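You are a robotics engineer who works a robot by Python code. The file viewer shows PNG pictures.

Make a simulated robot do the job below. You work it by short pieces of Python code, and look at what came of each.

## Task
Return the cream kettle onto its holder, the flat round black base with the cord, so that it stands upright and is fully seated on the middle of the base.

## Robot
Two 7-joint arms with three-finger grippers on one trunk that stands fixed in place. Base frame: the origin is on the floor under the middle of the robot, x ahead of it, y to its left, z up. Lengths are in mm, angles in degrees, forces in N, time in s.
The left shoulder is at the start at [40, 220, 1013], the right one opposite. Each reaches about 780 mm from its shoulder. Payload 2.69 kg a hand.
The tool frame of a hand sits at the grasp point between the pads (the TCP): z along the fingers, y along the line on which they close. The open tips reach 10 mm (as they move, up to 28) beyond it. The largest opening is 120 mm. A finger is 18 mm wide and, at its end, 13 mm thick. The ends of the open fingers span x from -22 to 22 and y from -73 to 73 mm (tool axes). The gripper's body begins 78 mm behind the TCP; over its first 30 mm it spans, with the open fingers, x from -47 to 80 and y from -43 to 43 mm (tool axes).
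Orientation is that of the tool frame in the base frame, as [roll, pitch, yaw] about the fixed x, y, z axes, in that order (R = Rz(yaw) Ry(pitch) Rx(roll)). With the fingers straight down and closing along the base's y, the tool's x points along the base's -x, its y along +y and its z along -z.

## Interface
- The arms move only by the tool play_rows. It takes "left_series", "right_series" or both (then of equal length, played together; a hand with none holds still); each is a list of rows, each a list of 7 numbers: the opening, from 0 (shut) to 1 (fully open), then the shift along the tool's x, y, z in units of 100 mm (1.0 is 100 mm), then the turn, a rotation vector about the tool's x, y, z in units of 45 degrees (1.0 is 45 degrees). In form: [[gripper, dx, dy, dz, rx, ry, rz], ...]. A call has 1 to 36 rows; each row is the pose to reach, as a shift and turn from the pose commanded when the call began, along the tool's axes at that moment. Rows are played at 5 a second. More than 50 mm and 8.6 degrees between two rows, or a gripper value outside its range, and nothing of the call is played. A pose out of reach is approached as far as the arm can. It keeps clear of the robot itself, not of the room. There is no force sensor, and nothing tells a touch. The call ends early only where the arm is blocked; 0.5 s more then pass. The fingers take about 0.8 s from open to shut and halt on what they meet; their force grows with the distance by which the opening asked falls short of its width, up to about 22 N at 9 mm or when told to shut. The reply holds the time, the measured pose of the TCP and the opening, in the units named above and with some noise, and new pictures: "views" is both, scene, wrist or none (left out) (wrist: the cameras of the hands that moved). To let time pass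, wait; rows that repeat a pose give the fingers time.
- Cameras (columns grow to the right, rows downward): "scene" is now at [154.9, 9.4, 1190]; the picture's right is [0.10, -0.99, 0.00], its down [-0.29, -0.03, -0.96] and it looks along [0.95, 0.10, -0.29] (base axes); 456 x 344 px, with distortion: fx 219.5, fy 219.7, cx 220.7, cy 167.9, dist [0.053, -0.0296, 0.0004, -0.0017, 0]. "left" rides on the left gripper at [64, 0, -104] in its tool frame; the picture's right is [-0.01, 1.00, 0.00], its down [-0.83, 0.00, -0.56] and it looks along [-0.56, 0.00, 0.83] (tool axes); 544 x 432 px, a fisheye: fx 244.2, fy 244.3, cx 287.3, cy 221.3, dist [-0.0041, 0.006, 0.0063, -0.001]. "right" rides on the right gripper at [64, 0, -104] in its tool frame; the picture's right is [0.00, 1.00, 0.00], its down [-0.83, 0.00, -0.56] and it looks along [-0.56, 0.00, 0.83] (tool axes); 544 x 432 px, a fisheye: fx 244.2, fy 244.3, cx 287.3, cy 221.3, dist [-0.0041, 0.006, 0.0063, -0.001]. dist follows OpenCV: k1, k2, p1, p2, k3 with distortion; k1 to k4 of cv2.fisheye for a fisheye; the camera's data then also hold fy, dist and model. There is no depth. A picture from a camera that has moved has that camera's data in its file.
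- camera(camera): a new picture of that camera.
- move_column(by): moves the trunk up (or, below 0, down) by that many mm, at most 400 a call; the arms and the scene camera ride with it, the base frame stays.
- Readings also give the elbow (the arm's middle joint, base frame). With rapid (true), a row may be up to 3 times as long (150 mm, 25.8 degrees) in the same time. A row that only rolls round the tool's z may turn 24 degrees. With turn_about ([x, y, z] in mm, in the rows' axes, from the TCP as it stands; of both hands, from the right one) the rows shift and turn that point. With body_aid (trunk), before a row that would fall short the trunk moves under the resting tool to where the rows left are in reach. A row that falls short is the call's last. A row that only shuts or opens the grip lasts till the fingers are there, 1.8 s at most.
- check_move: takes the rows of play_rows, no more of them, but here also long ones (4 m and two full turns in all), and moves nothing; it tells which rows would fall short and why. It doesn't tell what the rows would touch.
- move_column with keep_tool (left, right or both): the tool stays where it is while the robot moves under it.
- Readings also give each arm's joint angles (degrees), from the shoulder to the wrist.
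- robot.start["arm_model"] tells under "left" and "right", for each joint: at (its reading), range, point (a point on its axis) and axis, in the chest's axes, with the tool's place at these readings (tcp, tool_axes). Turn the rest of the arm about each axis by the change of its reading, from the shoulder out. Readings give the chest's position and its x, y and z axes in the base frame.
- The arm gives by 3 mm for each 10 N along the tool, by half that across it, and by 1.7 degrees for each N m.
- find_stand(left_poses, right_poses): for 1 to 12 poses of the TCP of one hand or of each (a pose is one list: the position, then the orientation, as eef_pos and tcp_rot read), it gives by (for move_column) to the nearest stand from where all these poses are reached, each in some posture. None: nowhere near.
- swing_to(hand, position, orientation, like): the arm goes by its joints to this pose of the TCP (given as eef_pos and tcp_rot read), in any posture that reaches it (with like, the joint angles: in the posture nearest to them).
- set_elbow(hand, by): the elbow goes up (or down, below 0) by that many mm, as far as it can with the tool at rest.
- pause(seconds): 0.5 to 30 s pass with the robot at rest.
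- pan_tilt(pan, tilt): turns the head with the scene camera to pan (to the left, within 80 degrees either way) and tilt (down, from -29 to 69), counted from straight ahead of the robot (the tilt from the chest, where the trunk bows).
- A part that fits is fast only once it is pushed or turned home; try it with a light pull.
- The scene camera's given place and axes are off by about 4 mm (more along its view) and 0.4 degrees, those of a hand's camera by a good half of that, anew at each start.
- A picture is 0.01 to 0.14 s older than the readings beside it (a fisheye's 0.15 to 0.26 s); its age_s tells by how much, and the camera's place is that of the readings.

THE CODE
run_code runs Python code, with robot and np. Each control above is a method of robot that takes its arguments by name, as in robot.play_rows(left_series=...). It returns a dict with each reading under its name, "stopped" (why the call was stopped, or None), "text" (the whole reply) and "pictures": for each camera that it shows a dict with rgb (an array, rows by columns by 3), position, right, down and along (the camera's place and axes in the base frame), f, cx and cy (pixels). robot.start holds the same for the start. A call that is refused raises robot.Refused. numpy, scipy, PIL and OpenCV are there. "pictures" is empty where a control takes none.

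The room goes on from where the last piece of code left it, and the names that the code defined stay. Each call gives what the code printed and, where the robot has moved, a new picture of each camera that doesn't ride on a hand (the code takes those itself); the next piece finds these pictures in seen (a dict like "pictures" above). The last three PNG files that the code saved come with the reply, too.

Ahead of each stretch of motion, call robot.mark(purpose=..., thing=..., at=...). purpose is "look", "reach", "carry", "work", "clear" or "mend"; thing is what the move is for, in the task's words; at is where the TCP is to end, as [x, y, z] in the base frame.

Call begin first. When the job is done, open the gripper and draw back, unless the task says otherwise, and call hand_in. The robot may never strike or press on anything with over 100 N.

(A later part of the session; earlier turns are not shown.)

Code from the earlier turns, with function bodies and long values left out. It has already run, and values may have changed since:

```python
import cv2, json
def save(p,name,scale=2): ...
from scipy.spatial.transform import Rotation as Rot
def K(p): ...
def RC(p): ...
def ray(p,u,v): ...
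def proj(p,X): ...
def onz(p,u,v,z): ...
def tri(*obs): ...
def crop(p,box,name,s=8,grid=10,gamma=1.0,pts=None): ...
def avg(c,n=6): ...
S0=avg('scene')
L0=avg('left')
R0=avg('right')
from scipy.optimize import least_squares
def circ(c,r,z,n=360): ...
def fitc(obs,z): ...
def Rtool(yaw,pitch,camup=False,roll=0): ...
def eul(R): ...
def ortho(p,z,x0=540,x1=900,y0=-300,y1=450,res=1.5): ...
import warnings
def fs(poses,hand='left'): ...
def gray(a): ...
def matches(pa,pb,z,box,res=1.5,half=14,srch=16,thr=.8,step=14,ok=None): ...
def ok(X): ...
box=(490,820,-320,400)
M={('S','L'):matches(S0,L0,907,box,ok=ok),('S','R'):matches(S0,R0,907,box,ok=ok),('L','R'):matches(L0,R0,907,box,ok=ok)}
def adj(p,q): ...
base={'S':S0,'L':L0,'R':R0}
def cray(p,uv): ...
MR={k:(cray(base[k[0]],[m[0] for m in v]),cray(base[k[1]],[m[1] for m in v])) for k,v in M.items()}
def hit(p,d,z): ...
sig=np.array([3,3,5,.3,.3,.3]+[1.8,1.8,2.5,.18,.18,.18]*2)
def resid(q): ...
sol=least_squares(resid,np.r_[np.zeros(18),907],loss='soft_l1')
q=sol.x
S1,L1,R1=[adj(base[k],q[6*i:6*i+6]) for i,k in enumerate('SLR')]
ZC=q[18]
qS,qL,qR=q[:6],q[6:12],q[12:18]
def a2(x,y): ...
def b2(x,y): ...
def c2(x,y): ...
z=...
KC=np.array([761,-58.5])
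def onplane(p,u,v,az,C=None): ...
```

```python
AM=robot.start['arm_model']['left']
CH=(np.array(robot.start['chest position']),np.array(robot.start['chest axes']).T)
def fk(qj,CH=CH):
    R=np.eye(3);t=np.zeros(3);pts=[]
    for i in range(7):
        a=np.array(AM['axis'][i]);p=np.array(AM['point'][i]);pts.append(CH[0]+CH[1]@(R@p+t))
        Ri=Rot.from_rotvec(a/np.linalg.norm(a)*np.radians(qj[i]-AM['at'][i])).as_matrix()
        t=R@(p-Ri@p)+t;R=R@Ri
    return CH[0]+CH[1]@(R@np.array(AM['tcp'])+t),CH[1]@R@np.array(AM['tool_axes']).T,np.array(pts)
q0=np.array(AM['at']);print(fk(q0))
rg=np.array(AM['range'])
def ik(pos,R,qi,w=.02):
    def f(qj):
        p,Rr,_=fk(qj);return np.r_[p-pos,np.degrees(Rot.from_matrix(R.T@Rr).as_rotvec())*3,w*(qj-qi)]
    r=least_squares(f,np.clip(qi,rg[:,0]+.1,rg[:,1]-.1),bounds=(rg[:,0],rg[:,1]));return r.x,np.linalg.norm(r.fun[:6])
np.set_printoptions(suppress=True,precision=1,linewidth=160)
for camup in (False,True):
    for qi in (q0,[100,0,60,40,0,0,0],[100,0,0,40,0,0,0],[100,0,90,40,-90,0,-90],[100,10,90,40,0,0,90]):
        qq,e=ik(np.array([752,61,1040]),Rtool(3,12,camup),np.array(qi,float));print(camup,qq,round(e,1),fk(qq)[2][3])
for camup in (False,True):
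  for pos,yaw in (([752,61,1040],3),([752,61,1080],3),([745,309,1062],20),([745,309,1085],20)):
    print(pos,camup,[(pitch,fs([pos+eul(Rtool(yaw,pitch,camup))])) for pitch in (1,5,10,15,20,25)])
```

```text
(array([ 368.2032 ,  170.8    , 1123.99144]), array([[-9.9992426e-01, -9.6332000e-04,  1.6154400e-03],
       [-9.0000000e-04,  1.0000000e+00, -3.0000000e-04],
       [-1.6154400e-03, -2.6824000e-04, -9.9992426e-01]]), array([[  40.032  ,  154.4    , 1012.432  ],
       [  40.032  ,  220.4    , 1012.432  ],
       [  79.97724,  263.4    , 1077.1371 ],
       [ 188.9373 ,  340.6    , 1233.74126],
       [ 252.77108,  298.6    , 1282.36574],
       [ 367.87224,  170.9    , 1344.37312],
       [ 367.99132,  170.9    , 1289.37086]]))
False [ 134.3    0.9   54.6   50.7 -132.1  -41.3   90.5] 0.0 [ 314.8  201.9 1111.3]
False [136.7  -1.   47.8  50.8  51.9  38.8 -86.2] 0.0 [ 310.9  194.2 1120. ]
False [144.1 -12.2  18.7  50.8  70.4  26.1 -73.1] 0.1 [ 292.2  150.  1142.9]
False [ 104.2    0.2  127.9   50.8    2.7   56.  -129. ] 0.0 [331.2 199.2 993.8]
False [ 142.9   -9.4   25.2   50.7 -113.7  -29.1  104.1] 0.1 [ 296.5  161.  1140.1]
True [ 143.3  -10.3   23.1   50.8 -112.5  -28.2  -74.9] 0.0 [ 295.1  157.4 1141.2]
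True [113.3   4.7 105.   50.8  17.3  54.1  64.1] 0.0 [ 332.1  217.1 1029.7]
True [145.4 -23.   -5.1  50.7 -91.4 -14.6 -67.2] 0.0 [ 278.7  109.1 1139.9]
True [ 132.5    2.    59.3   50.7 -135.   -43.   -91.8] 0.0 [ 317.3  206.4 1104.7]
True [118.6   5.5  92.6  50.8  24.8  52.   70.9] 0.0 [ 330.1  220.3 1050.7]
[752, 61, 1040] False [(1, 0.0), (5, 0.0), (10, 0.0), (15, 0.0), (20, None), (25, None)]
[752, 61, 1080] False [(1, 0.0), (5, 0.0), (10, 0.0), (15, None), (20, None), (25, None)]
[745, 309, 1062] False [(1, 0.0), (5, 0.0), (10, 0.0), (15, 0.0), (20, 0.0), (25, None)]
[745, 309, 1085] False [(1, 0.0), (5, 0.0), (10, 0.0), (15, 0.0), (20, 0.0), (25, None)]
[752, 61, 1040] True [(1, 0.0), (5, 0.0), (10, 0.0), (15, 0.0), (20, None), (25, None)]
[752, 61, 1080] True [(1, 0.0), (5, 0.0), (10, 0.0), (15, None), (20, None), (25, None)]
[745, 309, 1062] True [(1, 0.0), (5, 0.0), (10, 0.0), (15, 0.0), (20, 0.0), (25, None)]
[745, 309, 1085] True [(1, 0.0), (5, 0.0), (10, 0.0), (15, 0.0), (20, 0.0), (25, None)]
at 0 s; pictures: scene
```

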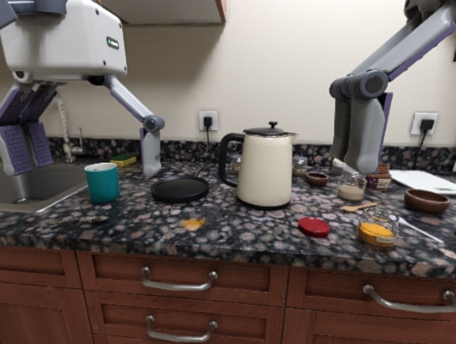

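```python
from scipy.interpolate import CubicSpline, PchipInterpolator
CMD={'p':np.array([368.2,170.5,1124.5]),'R':Rot.from_euler('xyz',[180,0,180],degrees=True).as_matrix()}
def torows(ps,cmd=None):
    cmd=cmd or CMD
    return [[float(g)]+(cmd['R'].T@(np.array(p)-cmd['p'])/100).tolist()+(np.degrees(Rot.from_matrix(cmd['R'].T@R).as_rotvec())/45).tolist() for p,R,g in ps]
def play(ps,views='both'):
    r=robot.play_rows(left_series=torows(ps),views=views)
    CMD['p']=np.array(ps[-1][0],float);CMD['R']=ps[-1][1]
    print(r['text']);print('stopped',r['stopped'],'cmd',CMD['p'],eul(CMD['R']))
    Rm=Rot.from_euler('xyz',r['left_tcp_rot'],degrees=True).as_matrix()
    print('err pos',np.array(r['left_eef_pos'])-CMD['p'],'rot(base)',np.degrees(Rot.from_matrix(Rm@CMD['R'].T).as_rotvec()).round(2).tolist())
    return r
def ease(n): 
    t=np.arange(1,n+1)/n; return .6*(3*t**2-2*t**3)+.4*t
def path(keys,n,ts=None):
    keys=np.array(keys,float); ts=np.linspace(0,1,len(keys)) if ts is None else ts
    f=PchipInterpolator(ts,keys) if len(keys)>2 else (lambda t:keys[0]+(keys[1]-keys[0])*t)
    out=[]
    for t in ease(n):
        k=f(t);out.append((k[:3],Rtool(k[3],k[4]),float(np.clip(k[5],0,1))))
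    return out
seg1=path([[368.2,170.5,1124.5,0,90,1],[490,112,1108,1.5,57,.7],[605,62,1085,3,27,.42]],14)
seg2=path([[605,62,1085,3,27,.42],[690,58,1061,3,10,.42]],6)
seg3=path([[690,58,1061,3,10,.42],[752,61,1050,3,10,.42]],3)
seg4=path([[752,61,1050,3,10,.42],[752,61,1095,3,10,.42]],2)
seg5=path([[752,61,1095,3,10,.42],[745,309,1100,20,10,.42]],7)
seg6=path([[745,309,1100,20,10,.42],[745,309,1062,20,10,.42]],2)
r=robot.check_move(left_series=torows(seg1+seg2+seg3+seg4+seg5+seg6));print(r['text'])
qq=q0
for p,R,g in seg1+seg2+seg3+seg4+seg5+seg6:
    qq,e=ik(p,R,qq);pts=fk(qq)[2];print(p,qq,round(e,1),'elbow',pts[3],'wrist',pts[5])
```

```text
every row is in reach
[ 377.5  165.8 1123.5] [ 169.5   28.8   68.7   78.7  -44.7 -107.7   47.9] 0.0 elbow [ 189.8  337.8 1234.7] wrist [ 367.7  165.9 1343.7]
[ 390.7  159.3 1122. ] [ 169.5   28.2   68.7   79.3  -47.1 -104.5   48.2] 0.0 elbow [ 190.7  334.9 1235.5] wrist [ 367.   159.2 1341.1]
[ 407.1  151.2 1120. ] [ 169.3   27.5   68.6   80.2  -50.2 -100.4   48.8] 0.0 elbow [ 192.   331.6 1236.4] wrist [ 366.3  150.9 1336.6]
[ 425.9  142.1 1117.5] [169.1  26.7  68.3  81.4 -53.7 -95.6  49.9] 0.0 elbow [ 193.7  327.9 1237. ] wrist [ 366.   141.4 1329.6]
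[ 446.4  132.3 1114.7] [168.8  25.9  67.9  83.  -57.9 -90.2  51.6] 0.0 elbow [ 196.   323.9 1237.3] wrist [ 366.3  131.  1320. ]
[ 468.   122.1 1111.5] [168.4  24.9  67.1  84.7 -62.5 -84.6  54. ] 0.0 elbow [ 199.   319.3 1237.3] wrist [ 367.5  120.  1307.6]
[ 490.  112. 1108.] [167.8  23.7  66.   86.4 -67.7 -78.9  57.2] 0.0 elbow [ 202.8  313.7 1236.9] wrist [ 370.   108.9 1292.8]
[ 511.8  102.2 1104.3] [167.   22.3  64.5  87.9 -73.4 -73.4  61. ] 0.0 elbow [ 207.4  307.1 1236.2] wrist [ 373.9   97.9 1276.2]
[ 532.7   92.8 1100.4] [166.1  20.6  62.8  89.  -79.5 -68.4  65.5] 0.0 elbow [ 212.8  299.3 1235. ] wrist [ 379.    87.4 1258.3]
[ 552.2   84.3 1096.6] [165.1  18.7  61.   89.7 -85.8 -64.2  70.4] 0.0 elbow [ 218.7  290.6 1233.2] wrist [ 385.1   77.6 1240.1]
[ 569.7   76.8 1092.9] [163.9  16.8  59.2  89.8 -92.  -60.8  75.5] 0.0 elbow [ 225.   281.5 1230.7] wrist [ 391.8   69.  1222.7]
[ 584.7   70.4 1089.7] [162.7  15.1  57.7  89.5 -97.6 -58.5  80.2] 0.0 elbow [ 231.2  272.9 1227.6] wrist [ 398.5   61.6 1207.1]
[ 596.7   65.4 1086.9] [ 161.5   13.5   56.5   89.  -102.4  -56.9   84.1] 0.0 elbow [ 236.7  265.6 1224.3] wrist [ 404.4   55.8 1194.3]
[ 605.   62. 1085.] [ 160.6   12.4   55.6   88.5 -105.8  -56.1   87. ] 0.0 elbow [ 240.8  260.3 1221.5] wrist [ 408.9   51.8 1185.1]
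[ 614.4   61.6 1082.3] [ 159.5   11.8   54.7   87.9 -109.1  -55.    89.2] 0.0 elbow [ 245.3  257.2 1217.6] wrist [ 415.2   51.2 1175.9]
[ 629.6   60.8 1078.1] [ 157.5   10.7   53.4   86.5 -114.6  -53.7   92.9] 0.0 elbow [ 253.1  252.3 1210.4] wrist [ 425.6   50.2 1161. ]
[ 647.5   60.  1073. ] [ 154.9    9.4   52.1   84.4 -121.2  -52.6   97.3] 0.0 elbow [ 262.9  246.2 1200.2] wrist [ 438.8   49.1 1143. ]
[ 665.4   59.2 1067.9] [ 151.9    8.1   50.9   81.6 -127.9  -51.7  101.4] 0.0 elbow [ 273.1  239.7 1188.3] wrist [ 452.8   48.1 1124.7]
[ 680.6   58.4 1063.7] [ 149.1    6.9   50.    78.7 -133.4  -51.2  104.8] 0.0 elbow [ 281.7  233.8 1176.7] wrist [ 465.2   47.2 1109.1]
[ 690.   58. 1061.] [ 147.3    6.1   49.4   76.6 -136.7  -50.8  106.8] 0.0 elbow [ 287.1  229.9 1168.9] wrist [ 473.3   46.7 1099.3]
[ 707.9   58.9 1057.8] [ 144.7    4.5   49.1   70.4 -136.1  -47.8  104.6] 0.0 elbow [ 294.1  222.1 1157.5] wrist [ 491.2   47.6 1096.1]
[ 734.1   60.1 1053.2] [ 140.4    1.8   48.8   60.  -134.1  -43.1  100.2] 0.0 elbow [ 304.1  208.3 1137.8] wrist [ 517.3   48.8 1091.5]
[ 752.   61. 1050.] [ 136.9   -0.6   48.8   51.4 -131.6  -39.6   95.8] 0.0 elbow [ 310.6  196.3 1121.2] wrist [ 535.3   49.7 1088.3]
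[ 752.    61.  1072.5] [ 138.3   -0.9   49.9   49.1 -127.2  -39.    90.5] 0.0 elbow [ 307.5  194.1 1128.1] wrist [ 535.3   49.7 1110.8]
[ 752.   61. 1095.] [ 139.4   -1.5   51.4   46.  -122.7  -38.7   84.5] 0.0 elbow [ 304.8  190.9 1133.4] wrist [ 535.3   49.7 1133.3]
[ 751.4   83.4 1095.5] [ 140.6    1.3   50.6   49.4 -124.2  -39.5   86.6] 0.0 elbow [ 303.3  205.3 1139.2] wrist [ 535.    66.3 1133.7]
[ 750.4  118.8 1096.2] [ 142.1    5.4   49.4   53.6 -126.   -40.4   88.8] 0.0 elbow [ 300.3  226.3 1145.9] wrist [ 534.9   92.6 1134.5]
[ 749.1  162.1 1097. ] [ 143.5    9.8   48.    57.  -127.6  -41.2   90.2] 0.0 elbow [ 296.1  249.4 1151. ] wrist [ 535.4  124.7 1135.3]
[ 747.9  207.9 1098. ] [ 144.5   14.1   46.5   59.  -128.7  -41.4   90.7] 0.0 elbow [ 291.3  271.3 1153.5] wrist [ 536.4  158.9 1136.3]
[ 746.6  251.2 1098.8] [ 145.1   17.6   45.1   59.6 -129.2  -41.2   90.3] 0.0 elbow [ 286.8  289.6 1153.5] wrist [ 538.   191.3 1137.1]
[ 745.6  286.6 1099.5] [ 145.3   20.3   44.1   59.1 -129.2  -40.7   89.5] 0.0 elbow [ 283.5  302.8 1152.1] wrist [ 539.8  217.9 1137.8]
[ 745.  309. 1100.] [ 145.3   21.7   43.5   58.3 -129.   -40.2   88.7] 0.0 elbow [ 281.8  310.2 1150.6] wrist [ 541.   234.8 1138.3]
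[ 745.  309. 1081.] [ 144.1   22.4   43.1   60.4 -133.   -40.9   93. ] 0.0 elbow [ 283.8  313.8 1144.6] wrist [ 541.   234.8 1119.3]
[ 745.  309. 1062.] [ 142.6   23.    42.9   62.2 -136.7  -41.6   96.9] 0.0 elbow [ 286.2  316.7 1137.8] wrist [ 541.   234.8 1100.3]
at 0 s; pictures: scene
```

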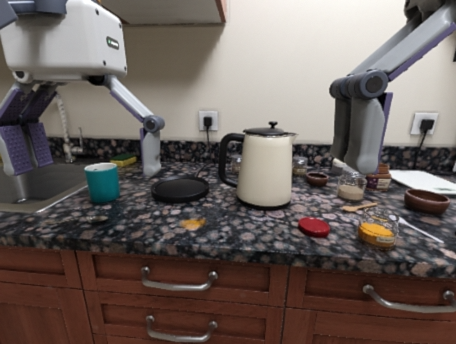

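```python
robot.mark(purpose='reach',thing='cream kettle (its handle)',at=[752,61,1050])
r=play(seg1)
def adjL(p): return adj(p,qL)
La=avg('left',4);Sa=avg('scene',4)
save(La,'a.png',2);save(Sa,'b.png',3)
print({k:v for k,v in Sa.items() if k!='rgb'})
```

```text
t: 3.3
left_eef_pos: [605.2, 61.6, 1085.0]
left_tcp_rot: [180.0, 63.1, -176.9]
left_opening: 50.8
left_joint angles: [150.9, 17.3, 69.6, 88.7, -114.8, -66.7, 82.8]
left_elbow: [264.4, 281.2, 1188.1]
right_eef_pos: [318.0, -131.9, 1155.3]
right_tcp_rot: [180.0, 0.0, -180.0]
right_opening: 120.1
right_joint angles: [169.6, 26.8, 80.9, 80.2, -39.8, -115.0, 60.7]
right_elbow: [187.7, -327.3, 1244.0]
left joints allow a turn about the tool's z of: [260.0, -120.0]
trunk travel left (down, up): [-380.0, 58.0]
chest position: [21.3, 0.1, 1019.9]
chest axes: [[0.9319, 0.0, -0.3627], [0.0, 1.0, 0.0001], [0.3627, -0.0001, 0.9319]]
head pan, tilt: [5.7, 17.1]
stopped None cmd [ 605.   62. 1085.] [180.0, 63.0, -177.0]
err pos [ 0.2 -0.4  0. ] rot(base) [0.01, -0.1, 0.1]
{'position': array([ 154.7,    9.3, 1190.3]), 'right': array([ 0.1, -1. , -0. ]), 'down': array([-0.3, -0. , -1. ]), 'along': array([ 1. ,  0.1, -0.3]), 'f': 219.5, 'cx': 220.7, 'cy': 167.9, 'fy': 219.7, 'dist': array([ 0.1, -0. ,  0. , -0. ,  0. ]), 'model': 'radial', 'age_s': 0.107}
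at 3 s; pictures: scene, a.png, b.png
```

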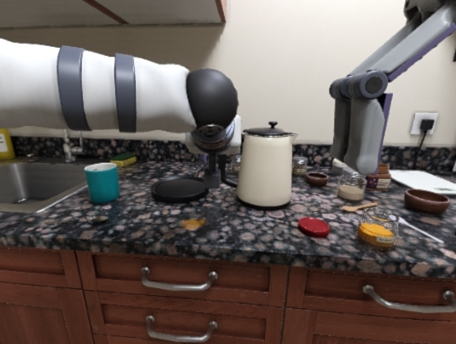

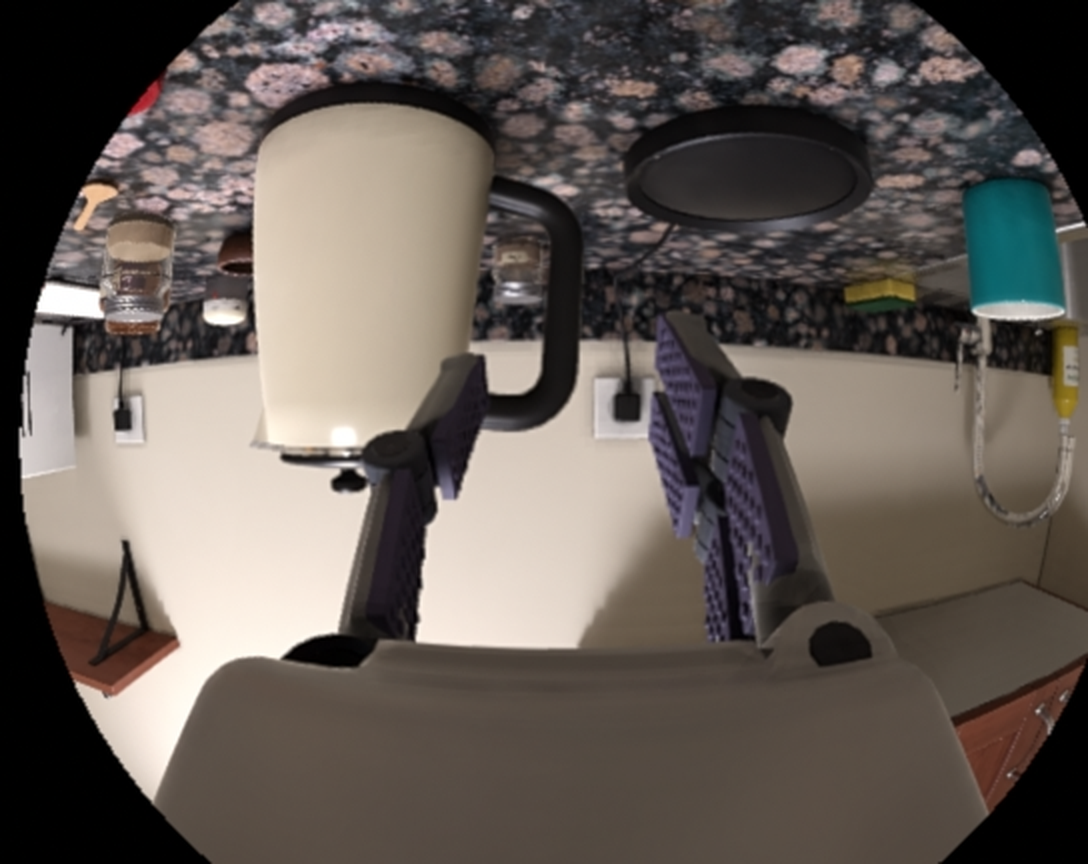

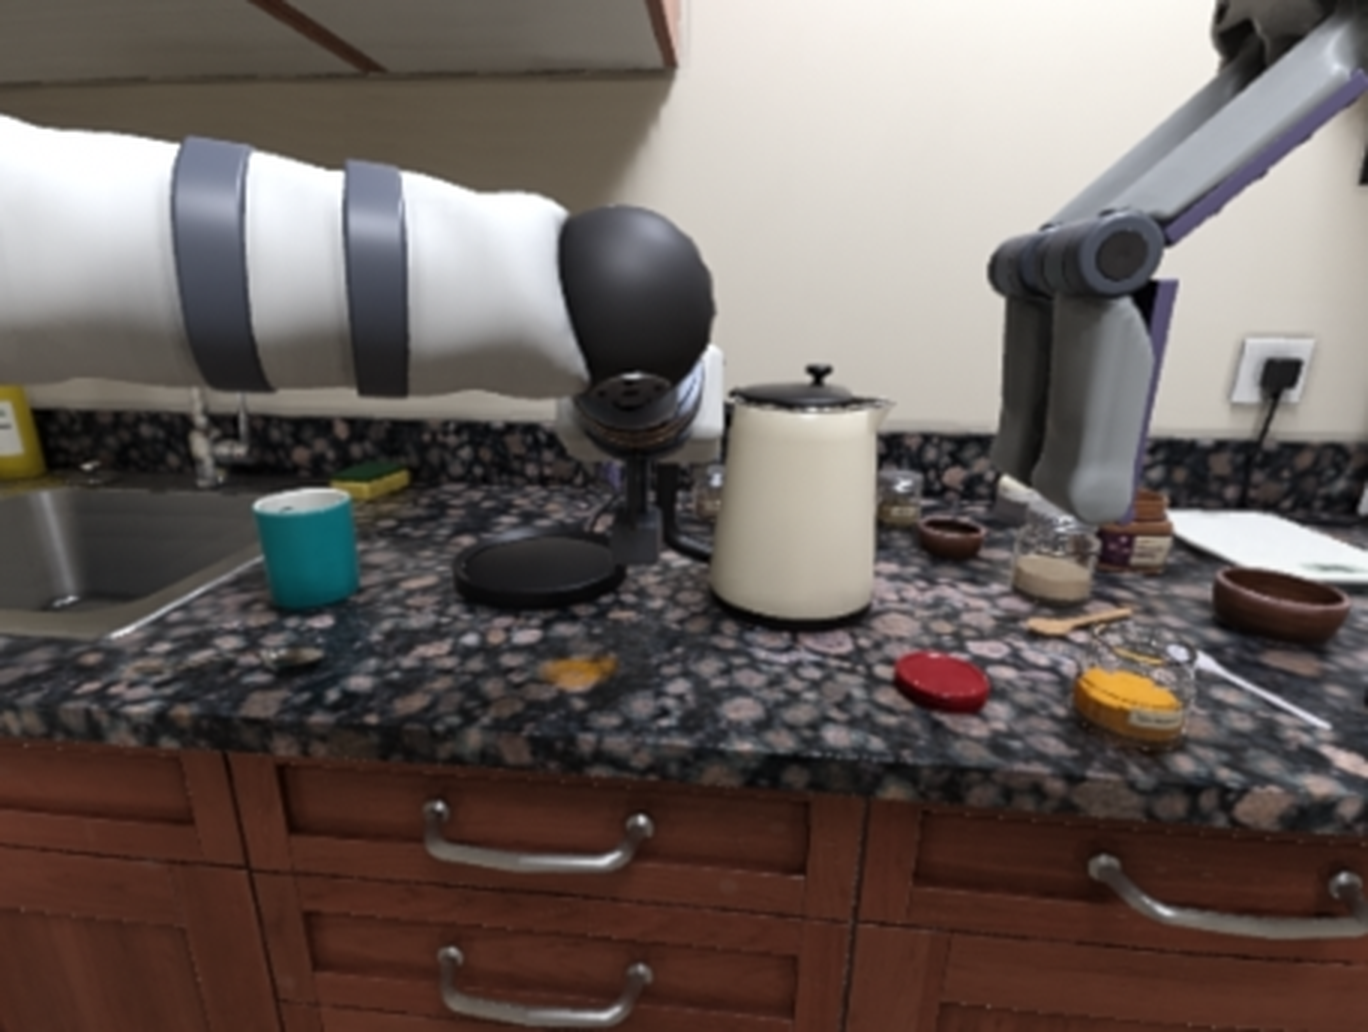

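```python
def okA(X):
    return ok(X) and X[0]>625 and not(X[0]<660 and X[1]<-40)
views={'S':(S0,0),'L':(L0,1),'R':(R0,2),'A':(La,1)}
M[('A','L')]=matches(La,L0,909,(580,820,-320,400),ok=okA,step=10)
M[('A','S')]=matches(La,S0,909,(580,820,-320,400),ok=okA,step=10)
M[('A','R')]=matches(La,R0,909,(580,820,-320,400),ok=okA,step=10)
print({k:len(v) for k,v in M.items()})
def bundle():
    MR={k:(cray(views[k[0]][0],[m[0] for m in v]),cray(views[k[1]][0],[m[1] for m in v])) for k,v in M.items() if len(v)}
    names=list(views)
    def cams(q): return {k:adj(p,q[6*i:6*i+6]+q[19+6*names.index(k):25+6*names.index(k)]) for k,(p,i) in views.items()}
    s2=np.tile([.3,.3,.3,.05,.05,.05],len(names))
    def resid(q):
        c=cams(q);r=[]
        for k,(a,b) in MR.items(): r.append((hit(c[k[0]],a,q[18])-hit(c[k[1]],b,q[18]))[:,:2].ravel()/1.0)
        return np.concatenate(r+[q[:18]/sig,q[19:]/s2])
    sol=least_squares(resid,np.r_[np.zeros(18),909,np.zeros(6*len(names))],loss='soft_l1');q=sol.x
    print(q[:19].round(2).tolist(),np.median(np.abs(sol.fun)),np.sqrt(np.diag(np.linalg.inv(sol.jac.T@sol.jac)))[:19].round(2).tolist())
    return q,cams(q)
q,C=bundle();ZC=q[18];qS,qL,qR=q[:6],q[6:12],q[12:18]
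crop(La,(300,40,450,130),'a.png',s=9,gamma=.5)
crop(La,(115,30,305,255),'b.png',s=6,gamma=.6)
```

```text
{('S', 'L'): 117, ('S', 'R'): 90, ('L', 'R'): 63, ('A', 'L'): 67, ('A', 'S'): 84, ('A', 'R'): 55}
[0.34, -1.39, 0.71, -0.25, 0.18, -0.39, 0.46, 1.15, -8.31, 0.26, 0.24, -0.02, -0.19, 1.01, -3.96, -0.29, 0.07, -0.27, 910.5] 0.1719244787035734 [1.38, 1.25, 1.53, 0.11, 0.11, 0.07, 1.4, 1.13, 1.07, 0.18, 0.07, 0.06, 1.41, 1.3, 1.28, 0.15, 0.13, 0.09, 1.79]
at 3 s; pictures: a.png, b.png
```

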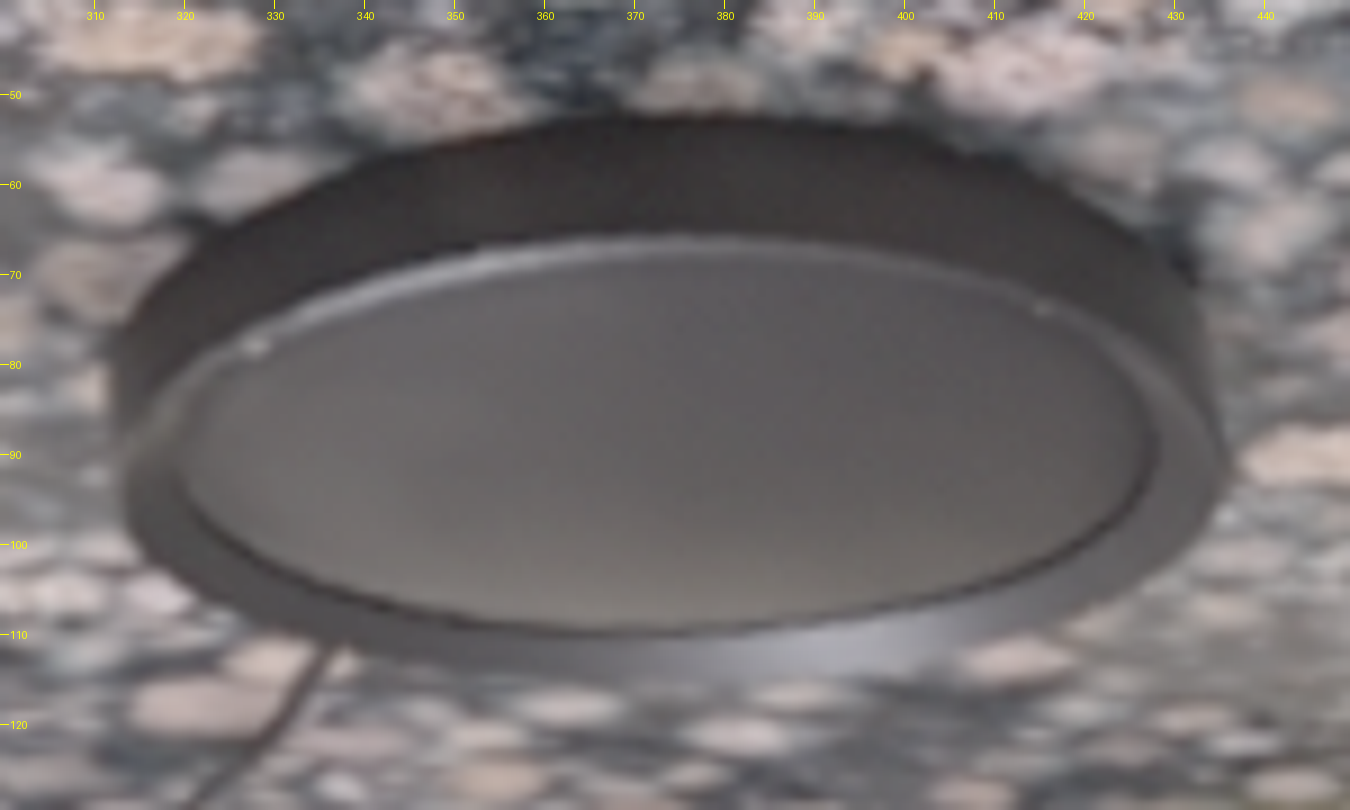

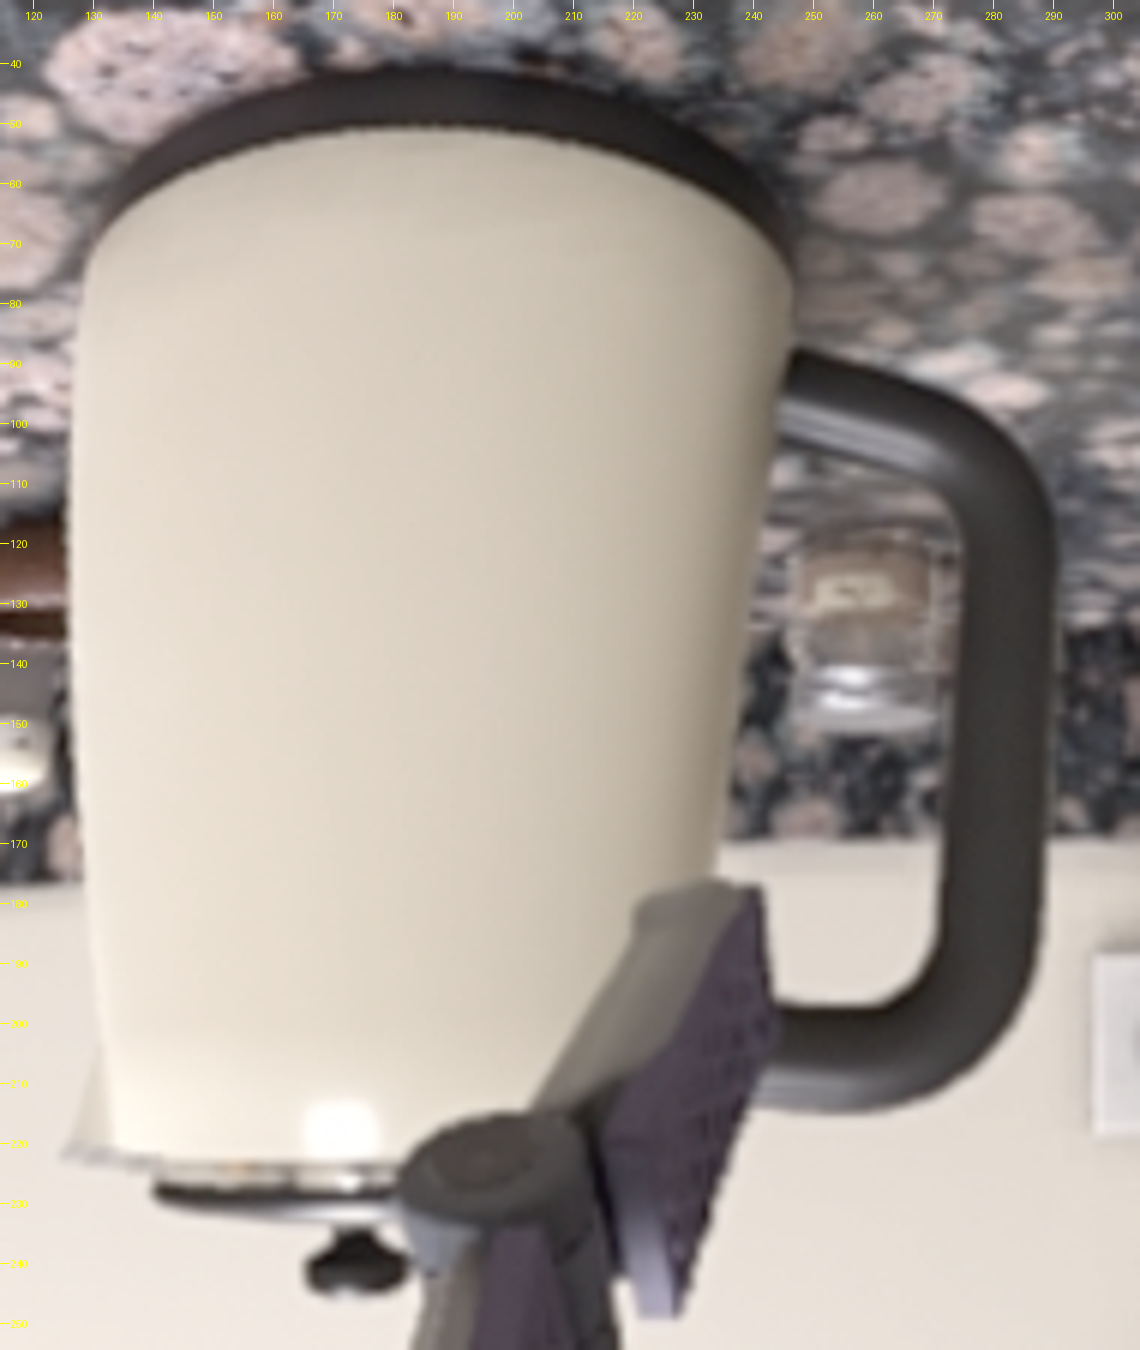

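```python
def px(box,s,pts): return [(box[0]+x/s-.5,box[1]+y/s-.5) for x,y in pts]
bA=(300,40);kA=(115,30);sA=(140,105);s12=(210,115);lB=(140,240);rB=(240,240)
curves={
'base_bot':{'A':px(bA,9,[(130,312),(220,232),(330,178),(450,139),(600,116),(700,113),(850,119),(1000,163),(1130,230)]),
  'S':px(sA,8,[(150,760),(220,778),(300,781),(400,770),(480,746)]),'L':px(lB,5,[(680,310),(740,287),(810,278),(880,286),(950,319)]),'R':px(rB,5,[(700,368),(760,310),(830,273),(890,257)])},
'base_top':{'A':px(bA,9,[(122,480),(150,553),(230,605),(350,650),(520,676),(680,682),(850,671),(1060,622),(1170,555),(1229,470),(1140,365),(1000,283),(850,246),(700,234),(520,249),(380,282),(230,345)])},
'base_in':{'A':px(bA,9,[(187,490),(250,550),(350,595),(480,622),(630,632),(800,622),(950,596),(1060,556),(1130,503),(1155,445)]),'S':px(sA,8,[(122,670),(521,645),(470,603),(370,589),(250,598),(160,630)])},
'ket_bot':{'A':px(kA,6,[(130,168),(200,118),(300,80),(400,66),(500,70),(600,92),(700,142),(760,195)]),'S':px(sA,8,[(850,810),(930,835),(1020,842),(1100,836),(1180,803)]),'L':px(lB,5,[(130,255),(190,240),(260,251),(340,290)]),'R':px(rB,5,[(250,322),(320,285),(400,271),(470,278)])},
'ket_ring':{'A':px(kA,6,[(100,243),(160,189),(250,148),(350,129),(450,126),(560,141),(660,175),(740,222),(785,268)]),'S':px(s12,12,[(340,995),(420,1050),(540,1088),(690,1103),(830,1090),(930,1054)]),'L':px(lB,5,[(110,277),(170,255),(250,263),(330,296),(390,348)]),'R':px(rB,5,[(245,345),(320,302),(410,290),(480,299),(530,330)])}}
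def cdist(p,uv,c,r,z):
    U=proj(p,circ(c,r,z,720));out=[]
    for x in uv:
        d=U-np.array(x);i=np.argmin((d**2).sum(1));t=U[(i+1)%720]-U[i-1];t/=np.linalg.norm(t);out.append(d[i,0]*t[1]-d[i,1]*t[0])
    return np.array(out)
def fitall(C,ZC,use='ASLR'):
    def f(x):
        par={'base_bot':(x[0:2],x[2],ZC),'base_top':(x[0:2],x[3],x[4]),'base_in':(x[0:2],x[5],x[6]),'ket_bot':(x[7:9],x[9],ZC),'ket_ring':(x[7:9],x[10],x[11])}
        return np.concatenate([cdist(C[k],uv,*par[n]) for n in curves for k,uv in curves[n].items() if k in use])
    s=least_squares(f,[786,196,85,85,928,75,924,761,-58,75,78,918],loss='soft_l1',f_scale=.5);print(s.x,'rms',round(np.sqrt(np.mean(s.fun**2)),2),'delta',s.x[:2]-s.x[7:9]);return s.x
X=fitall(C,ZC);fitall(C,ZC,'A');fitall({'A':La},ZC,'A');fitall({'A':La},907,'A')
KC=X[7:9];BC=X[:2]
print('knob',tri((C['S'],272.3,122.5),(C['A'],173.7,240.5)),'spout',tri((C['S'],297.7,134),(C['A'],124.5,222)))
for az in (85,90,95,100):
    print(az,'S',[onplane(C['S'],u,v,az) for u,v in [(219.6,147),(225.8,147),(218.4,172),(224.4,172),(232,132.7),(232,139.3),(236,186.7)]])
    print(az,'A',[onplane(C['A'],u,v,az) for u,v in [(288.3,180),(271,180),(290.7,125),(275,125),(254,214.7),(254,197.2),(247,87.2)]])
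print('body',[onplane(C['A'],u,v,95) for u,v in [(234,173),(238,145),(243.5,105)]])
```

```text
[791.4 199.8  89.   90.3 930.8  79.5 924.7 762.9 -57.8  74.1  78.2 926. ] rms 0.6 delta [ 28.5 257.6]
[793.7 200.9  91.8  91.  929.7  80.3 923.4 763.  -58.1  74.5  77.5 925.8] rms 0.42 delta [ 30.7 259. ]
[807.1 201.2  92.3  92.3 930.5  80.9 924.9 774.3 -60.2  74.9  77.9 925.9] rms 0.49 delta [ 32.8 261.3]
[813.9 204.2  94.2  94.3 927.4  82.7 921.7 780.4 -62.6  76.5  79.5 922.7] rms 0.49 delta [ 33.5 266.9]
knob (array([ 759.8,  -69.5, 1132.3]), [np.float64(1.2), np.float64(1.2)]) spout (array([ 743.4, -133.2, 1106.2]), [np.float64(0.4), np.float64(0.4)])
85 S [(np.float64(131.3), np.float64(1060.4)), (np.float64(113.2), np.float64(1061.3)), (np.float64(134.4), np.float64(984.4)), (np.float64(116.3), np.float64(985.7)), (np.float64(96.2), np.float64(1102.6)), (np.float64(95.8), np.float64(1084.1)), (np.float64(80.4), np.float64(941.7))]
85 A [(np.float64(132.3), np.float64(1059.4)), (np.float64(111.0), np.float64(1059.4)), (np.float64(135.5), np.float64(989.3)), (np.float64(115.8), np.float64(990.0)), (np.float64(90.0), np.float64(1101.4)), (np.float64(90.3), np.float64(1080.1)), (np.float64(79.7), np.float64(938.0))]
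90 S [(np.float64(129.6), np.float64(1062.8)), (np.float64(112.0), np.float64(1063.3)), (np.float64(132.7), np.float64(988.3)), (np.float64(115.0), np.float64(989.0)), (np.float64(95.5), np.float64(1103.8)), (np.float64(95.0), np.float64(1085.5)), (np.float64(80.0), np.float64(944.6))]
90 A [(np.float64(131.1), np.float64(1060.0)), (np.float64(110.7), np.float64(1059.9)), (np.float64(134.2), np.float64(992.8)), (np.float64(115.3), np.float64(992.9)), (np.float64(90.3), np.float64(1100.7)), (np.float64(90.6), np.float64(1080.0)), (np.float64(80.2), np.float64(941.3))]
95 S [(np.float64(128.9), np.float64(1065.2)), (np.float64(111.7), np.float64(1065.4)), (np.float64(131.9), np.float64(992.2)), (np.float64(114.7), np.float64(992.4)), (np.float64(95.4), np.float64(1105.0)), (np.float64(95.0), np.float64(1087.0)), (np.float64(80.1), np.float64(947.4))]
95 A [(np.float64(130.9), np.float64(1060.7)), (np.float64(111.3), np.float64(1060.5)), (np.float64(133.8), np.float64(996.1)), (np.float64(115.7), np.float64(995.8)), (np.float64(91.3), np.float64(1100.0)), (np.float64(91.6), np.float64(1079.9)), (np.float64(81.3), np.float64(944.6))]
100 S [(np.float64(129.2), np.float64(1067.6)), (np.float64(112.3), np.float64(1067.4)), (np.float64(132.2), np.float64(996.0)), (np.float64(115.2), np.float64(995.7)), (np.float64(96.1), np.float64(1106.2)), (np.float64(95.7), np.float64(1088.4)), (np.float64(80.9), np.float64(950.3))]
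100 A [(np.float64(131.7), np.float64(1061.3)), (np.float64(112.6), np.float64(1061.1)), (np.float64(134.6), np.float64(999.5)), (np.float64(117.0), np.float64(998.8)), (np.float64(93.1), np.float64(1099.4)), (np.float64(93.3), np.float64(1079.8)), (np.float64(83.1), np.float64(948.0))]
body [(np.float64(68.0), np.float64(1051.4)), (np.float64(72.5), np.float64(1018.4)), (np.float64(77.9), np.float64(968.5))]
at 3 s; pictures: none, as the robot has not moved
```

```python
for az in (70,75,80,85,90):
    print(az,'S',[onplane(C['S'],u,v,az) for u,v in [(236,186.7),(230,185),(225,182.7)]],'A',[onplane(C['A'],u,v,az) for u,v in [(247,87.2),(262,91.5),(275,96.8)]],'R',[onplane(C['R'],u,v,az) for u,v in [(351,321.3),(356,323),(362,325.3)]])
    print('   top arm S',[onplane(C['S'],u,v,az) for u,v in [(232,132.7),(232,139.3)]],'A',[onplane(C['A'],u,v,az) for u,v in [(258,214.3),(258,197.2)]],'knob',onplane(C['S'],272.3,122.5,az),onplane(C['A'],173.7,240.5,az))
for az in (76,80,85):
  b=KC+121*np.array([np.cos(np.radians(az)),np.sin(np.radians(az))])
  for yaw in (az-90,az-82):
    for back in (0,10):
      pos=(b-back*np.array([np.cos(np.radians(yaw)),np.sin(np.radians(yaw))])).tolist()
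      print(az,yaw,back,np.array(pos),[(pitch,fs([pos+[1050]+eul(Rtool(yaw,pitch)),pos+[1085]+eul(Rtool(yaw,pitch))])) for pitch in (.5,4,8)])
```

```text
70 S [(np.float64(85.7), np.float64(932.7)), (np.float64(106.1), np.float64(934.7)), (np.float64(123.5), np.float64(939.4))] A [(np.float64(81.8), np.float64(928.1)), (np.float64(103.4), np.float64(932.2)), (np.float64(122.7), np.float64(937.9))] R [(np.float64(102.0), np.float64(921.6)), (np.float64(117.3), np.float64(924.8)), (np.float64(135.8), np.float64(929.8))]
   top arm S [(np.float64(103.4), np.float64(1098.7)), (np.float64(102.9), np.float64(1079.4))] A [(np.float64(98.9), np.float64(1103.1)), (np.float64(99.1), np.float64(1080.5))] knob (np.float64(-11.4), np.float64(1133.3)) (np.float64(-12.8), np.float64(1131.2))
75 S [(np.float64(83.2), np.float64(935.8)), (np.float64(102.7), np.float64(938.5)), (np.float64(119.2), np.float64(943.8))] A [(np.float64(80.5), np.float64(931.5)), (np.float64(101.1), np.float64(936.3)), (np.float64(119.3), np.float64(942.5))] R [(np.float64(96.0), np.float64(927.9)), (np.float64(110.0), np.float64(931.9)), (np.float64(127.0), np.float64(937.9))]
   top arm S [(np.float64(100.1), np.float64(1100.1)), (np.float64(99.6), np.float64(1081.1))] A [(np.float64(96.8), np.float64(1102.4)), (np.float64(97.0), np.float64(1080.4))] knob (np.float64(-11.2), np.float64(1133.2)) (np.float64(-12.9), np.float64(1131.4))
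80 S [(np.float64(81.5), np.float64(938.8)), (np.float64(100.3), np.float64(942.2)), (np.float64(116.1), np.float64(947.9))] A [(np.float64(79.8), np.float64(934.8)), (np.float64(99.6), np.float64(940.2)), (np.float64(117.0), np.float64(946.9))] R [(np.float64(91.2), np.float64(933.5)), (np.float64(104.4), np.float64(938.3)), (np.float64(120.1), np.float64(945.0))]
   top arm S [(np.float64(97.7), np.float64(1101.3)), (np.float64(97.3), np.float64(1082.6))] A [(np.float64(95.5), np.float64(1101.7)), (np.float64(95.7), np.float64(1080.3))] knob (np.float64(-11.1), np.float64(1133.1)) (np.float64(-13.1), np.float64(1131.6))
85 S [(np.float64(80.4), np.float64(941.7)), (np.float64(98.7), np.float64(945.7)), (np.float64(114.0), np.float64(951.9))] A [(np.float64(79.7), np.float64(938.0)), (np.float64(98.9), np.float64(944.1)), (np.float64(115.6), np.float64(951.2))] R [(np.float64(87.6), np.float64(938.6)), (np.float64(100.0), np.float64(944.1)), (np.float64(114.7), np.float64(951.5))]
   top arm S [(np.float64(96.2), np.float64(1102.6)), (np.float64(95.8), np.float64(1084.1))] A [(np.float64(94.9), np.float64(1101.0)), (np.float64(95.1), np.float64(1080.2))] knob (np.float64(-11.1), np.float64(1133.0)) (np.float64(-13.5), np.float64(1131.8))
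90 S [(np.float64(80.0), np.float64(944.6)), (np.float64(97.9), np.float64(949.1)), (np.float64(112.8), np.float64(955.7))] A [(np.float64(80.2), np.float64(941.3)), (np.float64(99.0), np.float64(947.9)), (np.float64(115.1), np.float64(955.5))] R [(np.float64(84.9), np.float64(943.4)), (np.float64(96.7), np.float64(949.4)), (np.float64(110.6), np.float64(957.5))]
   top arm S [(np.float64(95.5), np.float64(1103.8)), (np.float64(95.0), np.float64(1085.5))] A [(np.float64(95.1), np.float64(1100.3)), (np.float64(95.3), np.float64(1080.1))] knob (np.float64(-11.2), np.float64(1132.9)) (np.float64(-13.9), np.float64(1132.1))
76 -14 0 [792.1  59.6] [(0.5, None), (4, None), (8, None)]
76 -14 10 [782.4  62. ] [(0.5, None), (4, None), (8, None)]
76 -6 0 [792.1  59.6] [(0.5, None), (4, None), (8, None)]
76 -6 10 [782.2  60.6] [(0.5, None), (4, None), (8, None)]
80 -10 0 [783.9  61.3] [(0.5, None), (4, None), (8, None)]
80 -10 10 [774.   63.1] [(0.5, None), (4, None), (8, None)]
80 -2 0 [783.9  61.3] [(0.5, None), (4, None), (8, None)]
80 -2 10 [773.9  61.7] [(0.5, None), (4, None), (8, None)]
85 -5 0 [773.4  62.7] [(0.5, None), (4, None), (8, None)]
85 -5 10 [763.5  63.6] [(0.5, 0.0), (4, 0.0), (8, 0.0)]
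85 3 0 [773.4  62.7] [(0.5, None), (4, None), (8, None)]
85 3 10 [763.4  62.2] [(0.5, None), (4, None), (8, None)]
at 3 s; pictures: scene
```

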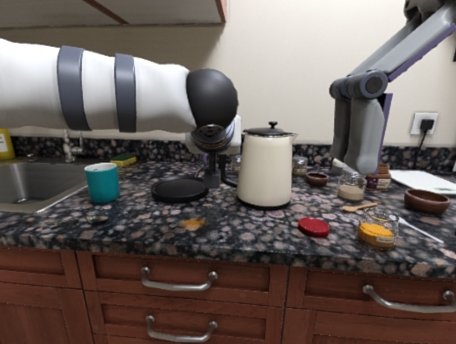

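```python
def chk(ps):
    return robot.check_move(left_series=torows(ps))
for pitch in (0,6):
  for z in (1020,1050,1085):
    ps=[([690,70,z],Rtool(-6,pitch),.42)]+[([x,62,z],Rtool(-6,pitch),.42) for x in range(750,801,5)]
    r=chk(ps);print(pitch,z,r['text'][:700])
print(r.keys())
```

```text
0 1020 left hand would fall short: row 1 (row 1: joint 5 at its end (1 is at the shoulder); short by 6.0 mm and 1.0 degrees; another posture of the arm reaches the last pose; with body_aid the robot looks for a place from which the rows are in reach)
0 1050 every row is in reach
0 1085 every row is in reach
6 1020 every row is in reach
6 1050 every row is in reach
6 1085 left hand would fall short: row 12 (row 12: the arm is stretched; short by 4.0 mm and 0.0 degrees; no clear posture reaches the last pose from here; with body_aid the robot looks for a place from which the rows are in reach)
dict_keys(['stopped', 'text', 'left hand would fall short', 'pictures'])
at 3 s; pictures: scene
```

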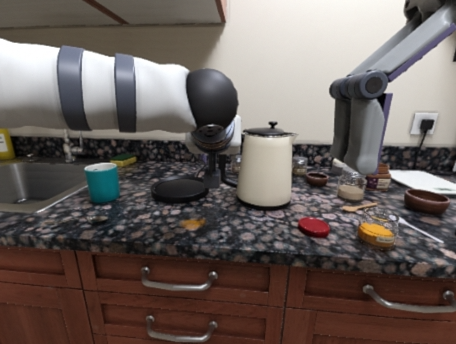

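```python
seg2=path([[605,62,1085,3,27,.42],[670,70,1062,-4,13,.39],[713,70.5,1055,-8,7,.37]],7,ts=[0,.6,1])
seg3=path([[713,70.5,1055,-8,7,.37],[784,61,1047,-8,7,.37]],3)
seg4=path([[784,61,1047,-8,7,.37],[782,63,1090,-8,7,.37]],2)
seg5=path([[782,63,1090,-8,7,.37],[755,315,1095,17,7,.37]],7)
seg6=path([[755,315,1095,17,7,.37],[755,315,1060,17,7,.37]],2)
t=chk(seg2+seg3+seg4+seg5+seg6)['text'];print(t)
if t.startswith('every'):
    r=play(seg2)
    Lb=avg('left',4);save(Lb,'a.png',2)
```

```text
every row is in reach
t: 5.3
left_eef_pos: [713.3, 70.7, 1056.3]
left_tcp_rot: [-178.8, 83.3, 173.3]
left_opening: 44.5
left_joint angles: [134.2, 18.6, 65.3, 75.8, -155.1, -42.0, 97.3]
left_elbow: [306.2, 290.6, 1113.7]
right_eef_pos: [317.9, -131.8, 1155.3]
right_tcp_rot: [180.0, 0.0, -180.0]
right_opening: 120.1
right_joint angles: [169.3, 26.9, 80.8, 80.4, -39.8, -114.7, 60.7]
right_elbow: [190.3, -329.2, 1244.5]
left joints allow a turn about the tool's z of: [340.0, -110.0]
trunk travel left (down, up): [-380.0, 58.0]
chest position: [21.3, 0.1, 1020.6]
chest axes: [[0.9333, 0.0, -0.3592], [0.0, 1.0, 0.0], [0.3592, 0.0, 0.9333]]
head pan, tilt: [5.7, 17.1]
stopped None cmd [ 713.    70.5 1055. ] [180.0, 83.0, 172.0]
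err pos [0.3 0.2 1.3] rot(base) [-0.18, -0.28, 0.11]
at 5 s; pictures: scene, a.png
```

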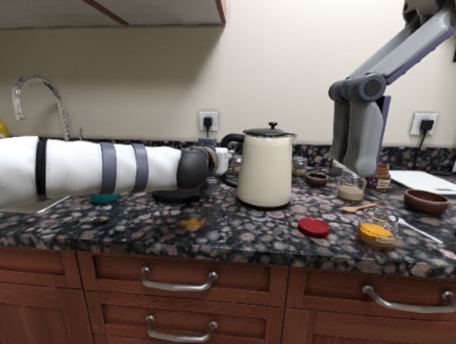

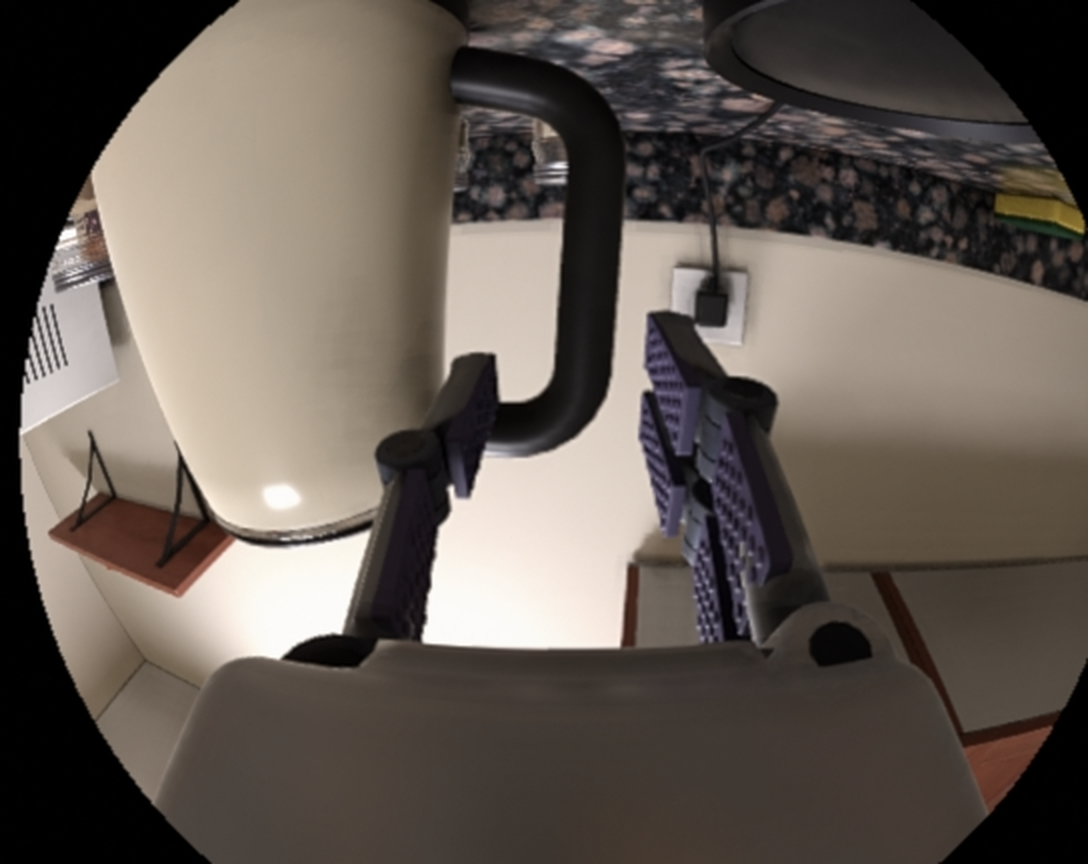

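```python
CB=adj(Lb,qL);CA=C['A']
crop(Lb,(205,0,345,240),'a.png',s=5,gamma=.6)
def edges(p,u0,v0,u1,v1):
    g=cv2.cvtColor(p['rgb'],cv2.COLOR_RGB2GRAY).astype(np.float32)
    t=np.linspace(0,1,400);U=(u0+(u1-u0)*t).astype(np.float32);V=(v0+(v1-v0)*t).astype(np.float32)
    s=cv2.remap(g,U[None],V[None],cv2.INTER_LINEAR)[0];lo=np.percentile(s,15)
    a=np.argmax(s<(s[0]+lo)/2);b=399-np.argmax(s[::-1]<(s[-1]+lo)/2)
    return (float(U[a]),float(V[a])),(float(U[b]),float(V[b]))
eB=[edges(Lb,270,v,318,v) for v in (125,150,175)];eA=[edges(La,262,v,296,v) for v in (173,178,183)]
tB=edges(Lb,260,192,260,236);tA=edges(La,256,190,256,221)
print(eB,eA,tB,tA)
for az in (72,76,80,84,88):
    print(az,'B bar',[[onplane(CB,*x,az) for x in e] for e in eB])
    print(az,'A bar',[[onplane(CA,*x,az) for x in e] for e in eA[:1]])
    print('    top B',[onplane(CB,*x,az) for x in tB],'A',[onplane(CA,*x,az) for x in tA])
    print('    low B',[onplane(CB,*x,az) for x in [(250,25.5),(250,53)]],'A',[onplane(CA,*x,az) for x in [(255,89.5),(255,104)]])
```

```text
[((280.4661560058594, 125.0), (309.6992492675781, 125.0)), ((278.6616516113281, 150.0), (308.0150451660156, 150.0)), ((277.2180480957031, 175.0), (306.0902404785156, 175.0))] [((271.0325927734375, 173.0), (288.92730712890625, 173.0)), ((270.52130126953125, 178.0), (288.84210205078125, 178.0)), ((270.35089111328125, 183.0), (288.4160461425781, 183.0))] ((260.0, 200.60150146484375), (260.0, 227.17794799804688)) ((256.0, 196.83709716796875), (256.0, 215.01754760742188))
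72 B bar [[(np.float64(116.9), np.float64(1017.0)), (np.float64(141.8), np.float64(1017.1))], [(np.float64(115.2), np.float64(1038.3)), (np.float64(140.8), np.float64(1039.0))], [(np.float64(113.7), np.float64(1060.5)), (np.float64(139.6), np.float64(1061.7))]]
72 A bar [[(np.float64(116.1), np.float64(1048.6)), (np.float64(141.5), np.float64(1048.0))]]
    top B [(np.float64(97.7), np.float64(1083.3)), (np.float64(96.4), np.float64(1110.2))] A [(np.float64(95.5), np.float64(1080.0)), (np.float64(95.2), np.float64(1103.7))]
    low B [(np.float64(92.8), np.float64(931.1)), (np.float64(92.8), np.float64(955.6))] A [(np.float64(92.4), np.float64(931.9)), (np.float64(93.0), np.float64(953.9))]
76 B bar [[(np.float64(115.9), np.float64(1016.4)), (np.float64(139.5), np.float64(1016.4))], [(np.float64(114.3), np.float64(1036.9)), (np.float64(138.5), np.float64(1037.3))], [(np.float64(112.9), np.float64(1058.2)), (np.float64(137.4), np.float64(1058.9))]]
76 A bar [[(np.float64(113.9), np.float64(1049.3)), (np.float64(138.0), np.float64(1048.8))]]
    top B [(np.float64(97.6), np.float64(1080.6)), (np.float64(96.3), np.float64(1106.6))] A [(np.float64(94.1), np.float64(1079.9)), (np.float64(93.8), np.float64(1103.1))]
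    low B [(np.float64(92.8), np.float64(933.3)), (np.float64(92.8), np.float64(957.0))] A [(np.float64(91.2), np.float64(934.8)), (np.float64(91.7), np.float64(956.5))]
80 B bar [[(np.float64(115.5), np.float64(1015.8)), (np.float64(137.8), np.float64(1015.7))], [(np.float64(114.0), np.float64(1035.5)), (np.float64(136.9), np.float64(1035.6))], [(np.float64(112.6), np.float64(1055.9)), (np.float64(135.9), np.float64(1056.2))]]
80 A bar [[(np.float64(112.3), np.float64(1050.0)), (np.float64(135.4), np.float64(1049.7))]]
    top B [(np.float64(97.9), np.float64(1077.8)), (np.float64(96.6), np.float64(1103.0))] A [(np.float64(93.2), np.float64(1079.8)), (np.float64(92.9), np.float64(1102.5))]
    low B [(np.float64(93.2), np.float64(935.6)), (np.float64(93.3), np.float64(958.5))] A [(np.float64(90.3), np.float64(937.7)), (np.float64(90.9), np.float64(958.9))]
84 B bar [[(np.float64(115.7), np.float64(1015.2)), (np.float64(136.9), np.float64(1015.0))], [(np.float64(114.2), np.float64(1034.1)), (np.float64(136.1), np.float64(1033.9))], [(np.float64(112.9), np.float64(1053.7)), (np.float64(135.1), np.float64(1053.5))]]
84 A bar [[(np.float64(111.3), np.float64(1050.7)), (np.float64(133.5), np.float64(1050.5))]]
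    top B [(np.float64(98.6), np.float64(1075.1)), (np.float64(97.4), np.float64(1099.4))] A [(np.float64(92.8), np.float64(1079.7)), (np.float64(92.5), np.float64(1102.0))]
    low B [(np.float64(94.1), np.float64(937.9)), (np.float64(94.2), np.float64(960.0))] A [(np.float64(90.0), np.float64(940.6)), (np.float64(90.5), np.float64(961.4))]
88 B bar [[(np.float64(116.4), np.float64(1014.6)), (np.float64(136.7), np.float64(1014.3))], [(np.float64(115.0), np.float64(1032.7)), (np.float64(135.9), np.float64(1032.2))], [(np.float64(113.7), np.float64(1051.4)), (np.float64(134.9), np.float64(1050.8))]]
88 A bar [[(np.float64(110.8), np.float64(1051.3)), (np.float64(132.2), np.float64(1051.3))]]
    top B [(np.float64(99.9), np.float64(1072.3)), (np.float64(98.8), np.float64(1095.7))] A [(np.float64(92.8), np.float64(1079.7)), (np.float64(92.5), np.float64(1101.4))]
    low B [(np.float64(95.5), np.float64(940.2)), (np.float64(95.6), np.float64(961.6))] A [(np.float64(90.1), np.float64(943.5)), (np.float64(90.6), np.float64(963.8))]
at 5 s; pictures: a.png
```

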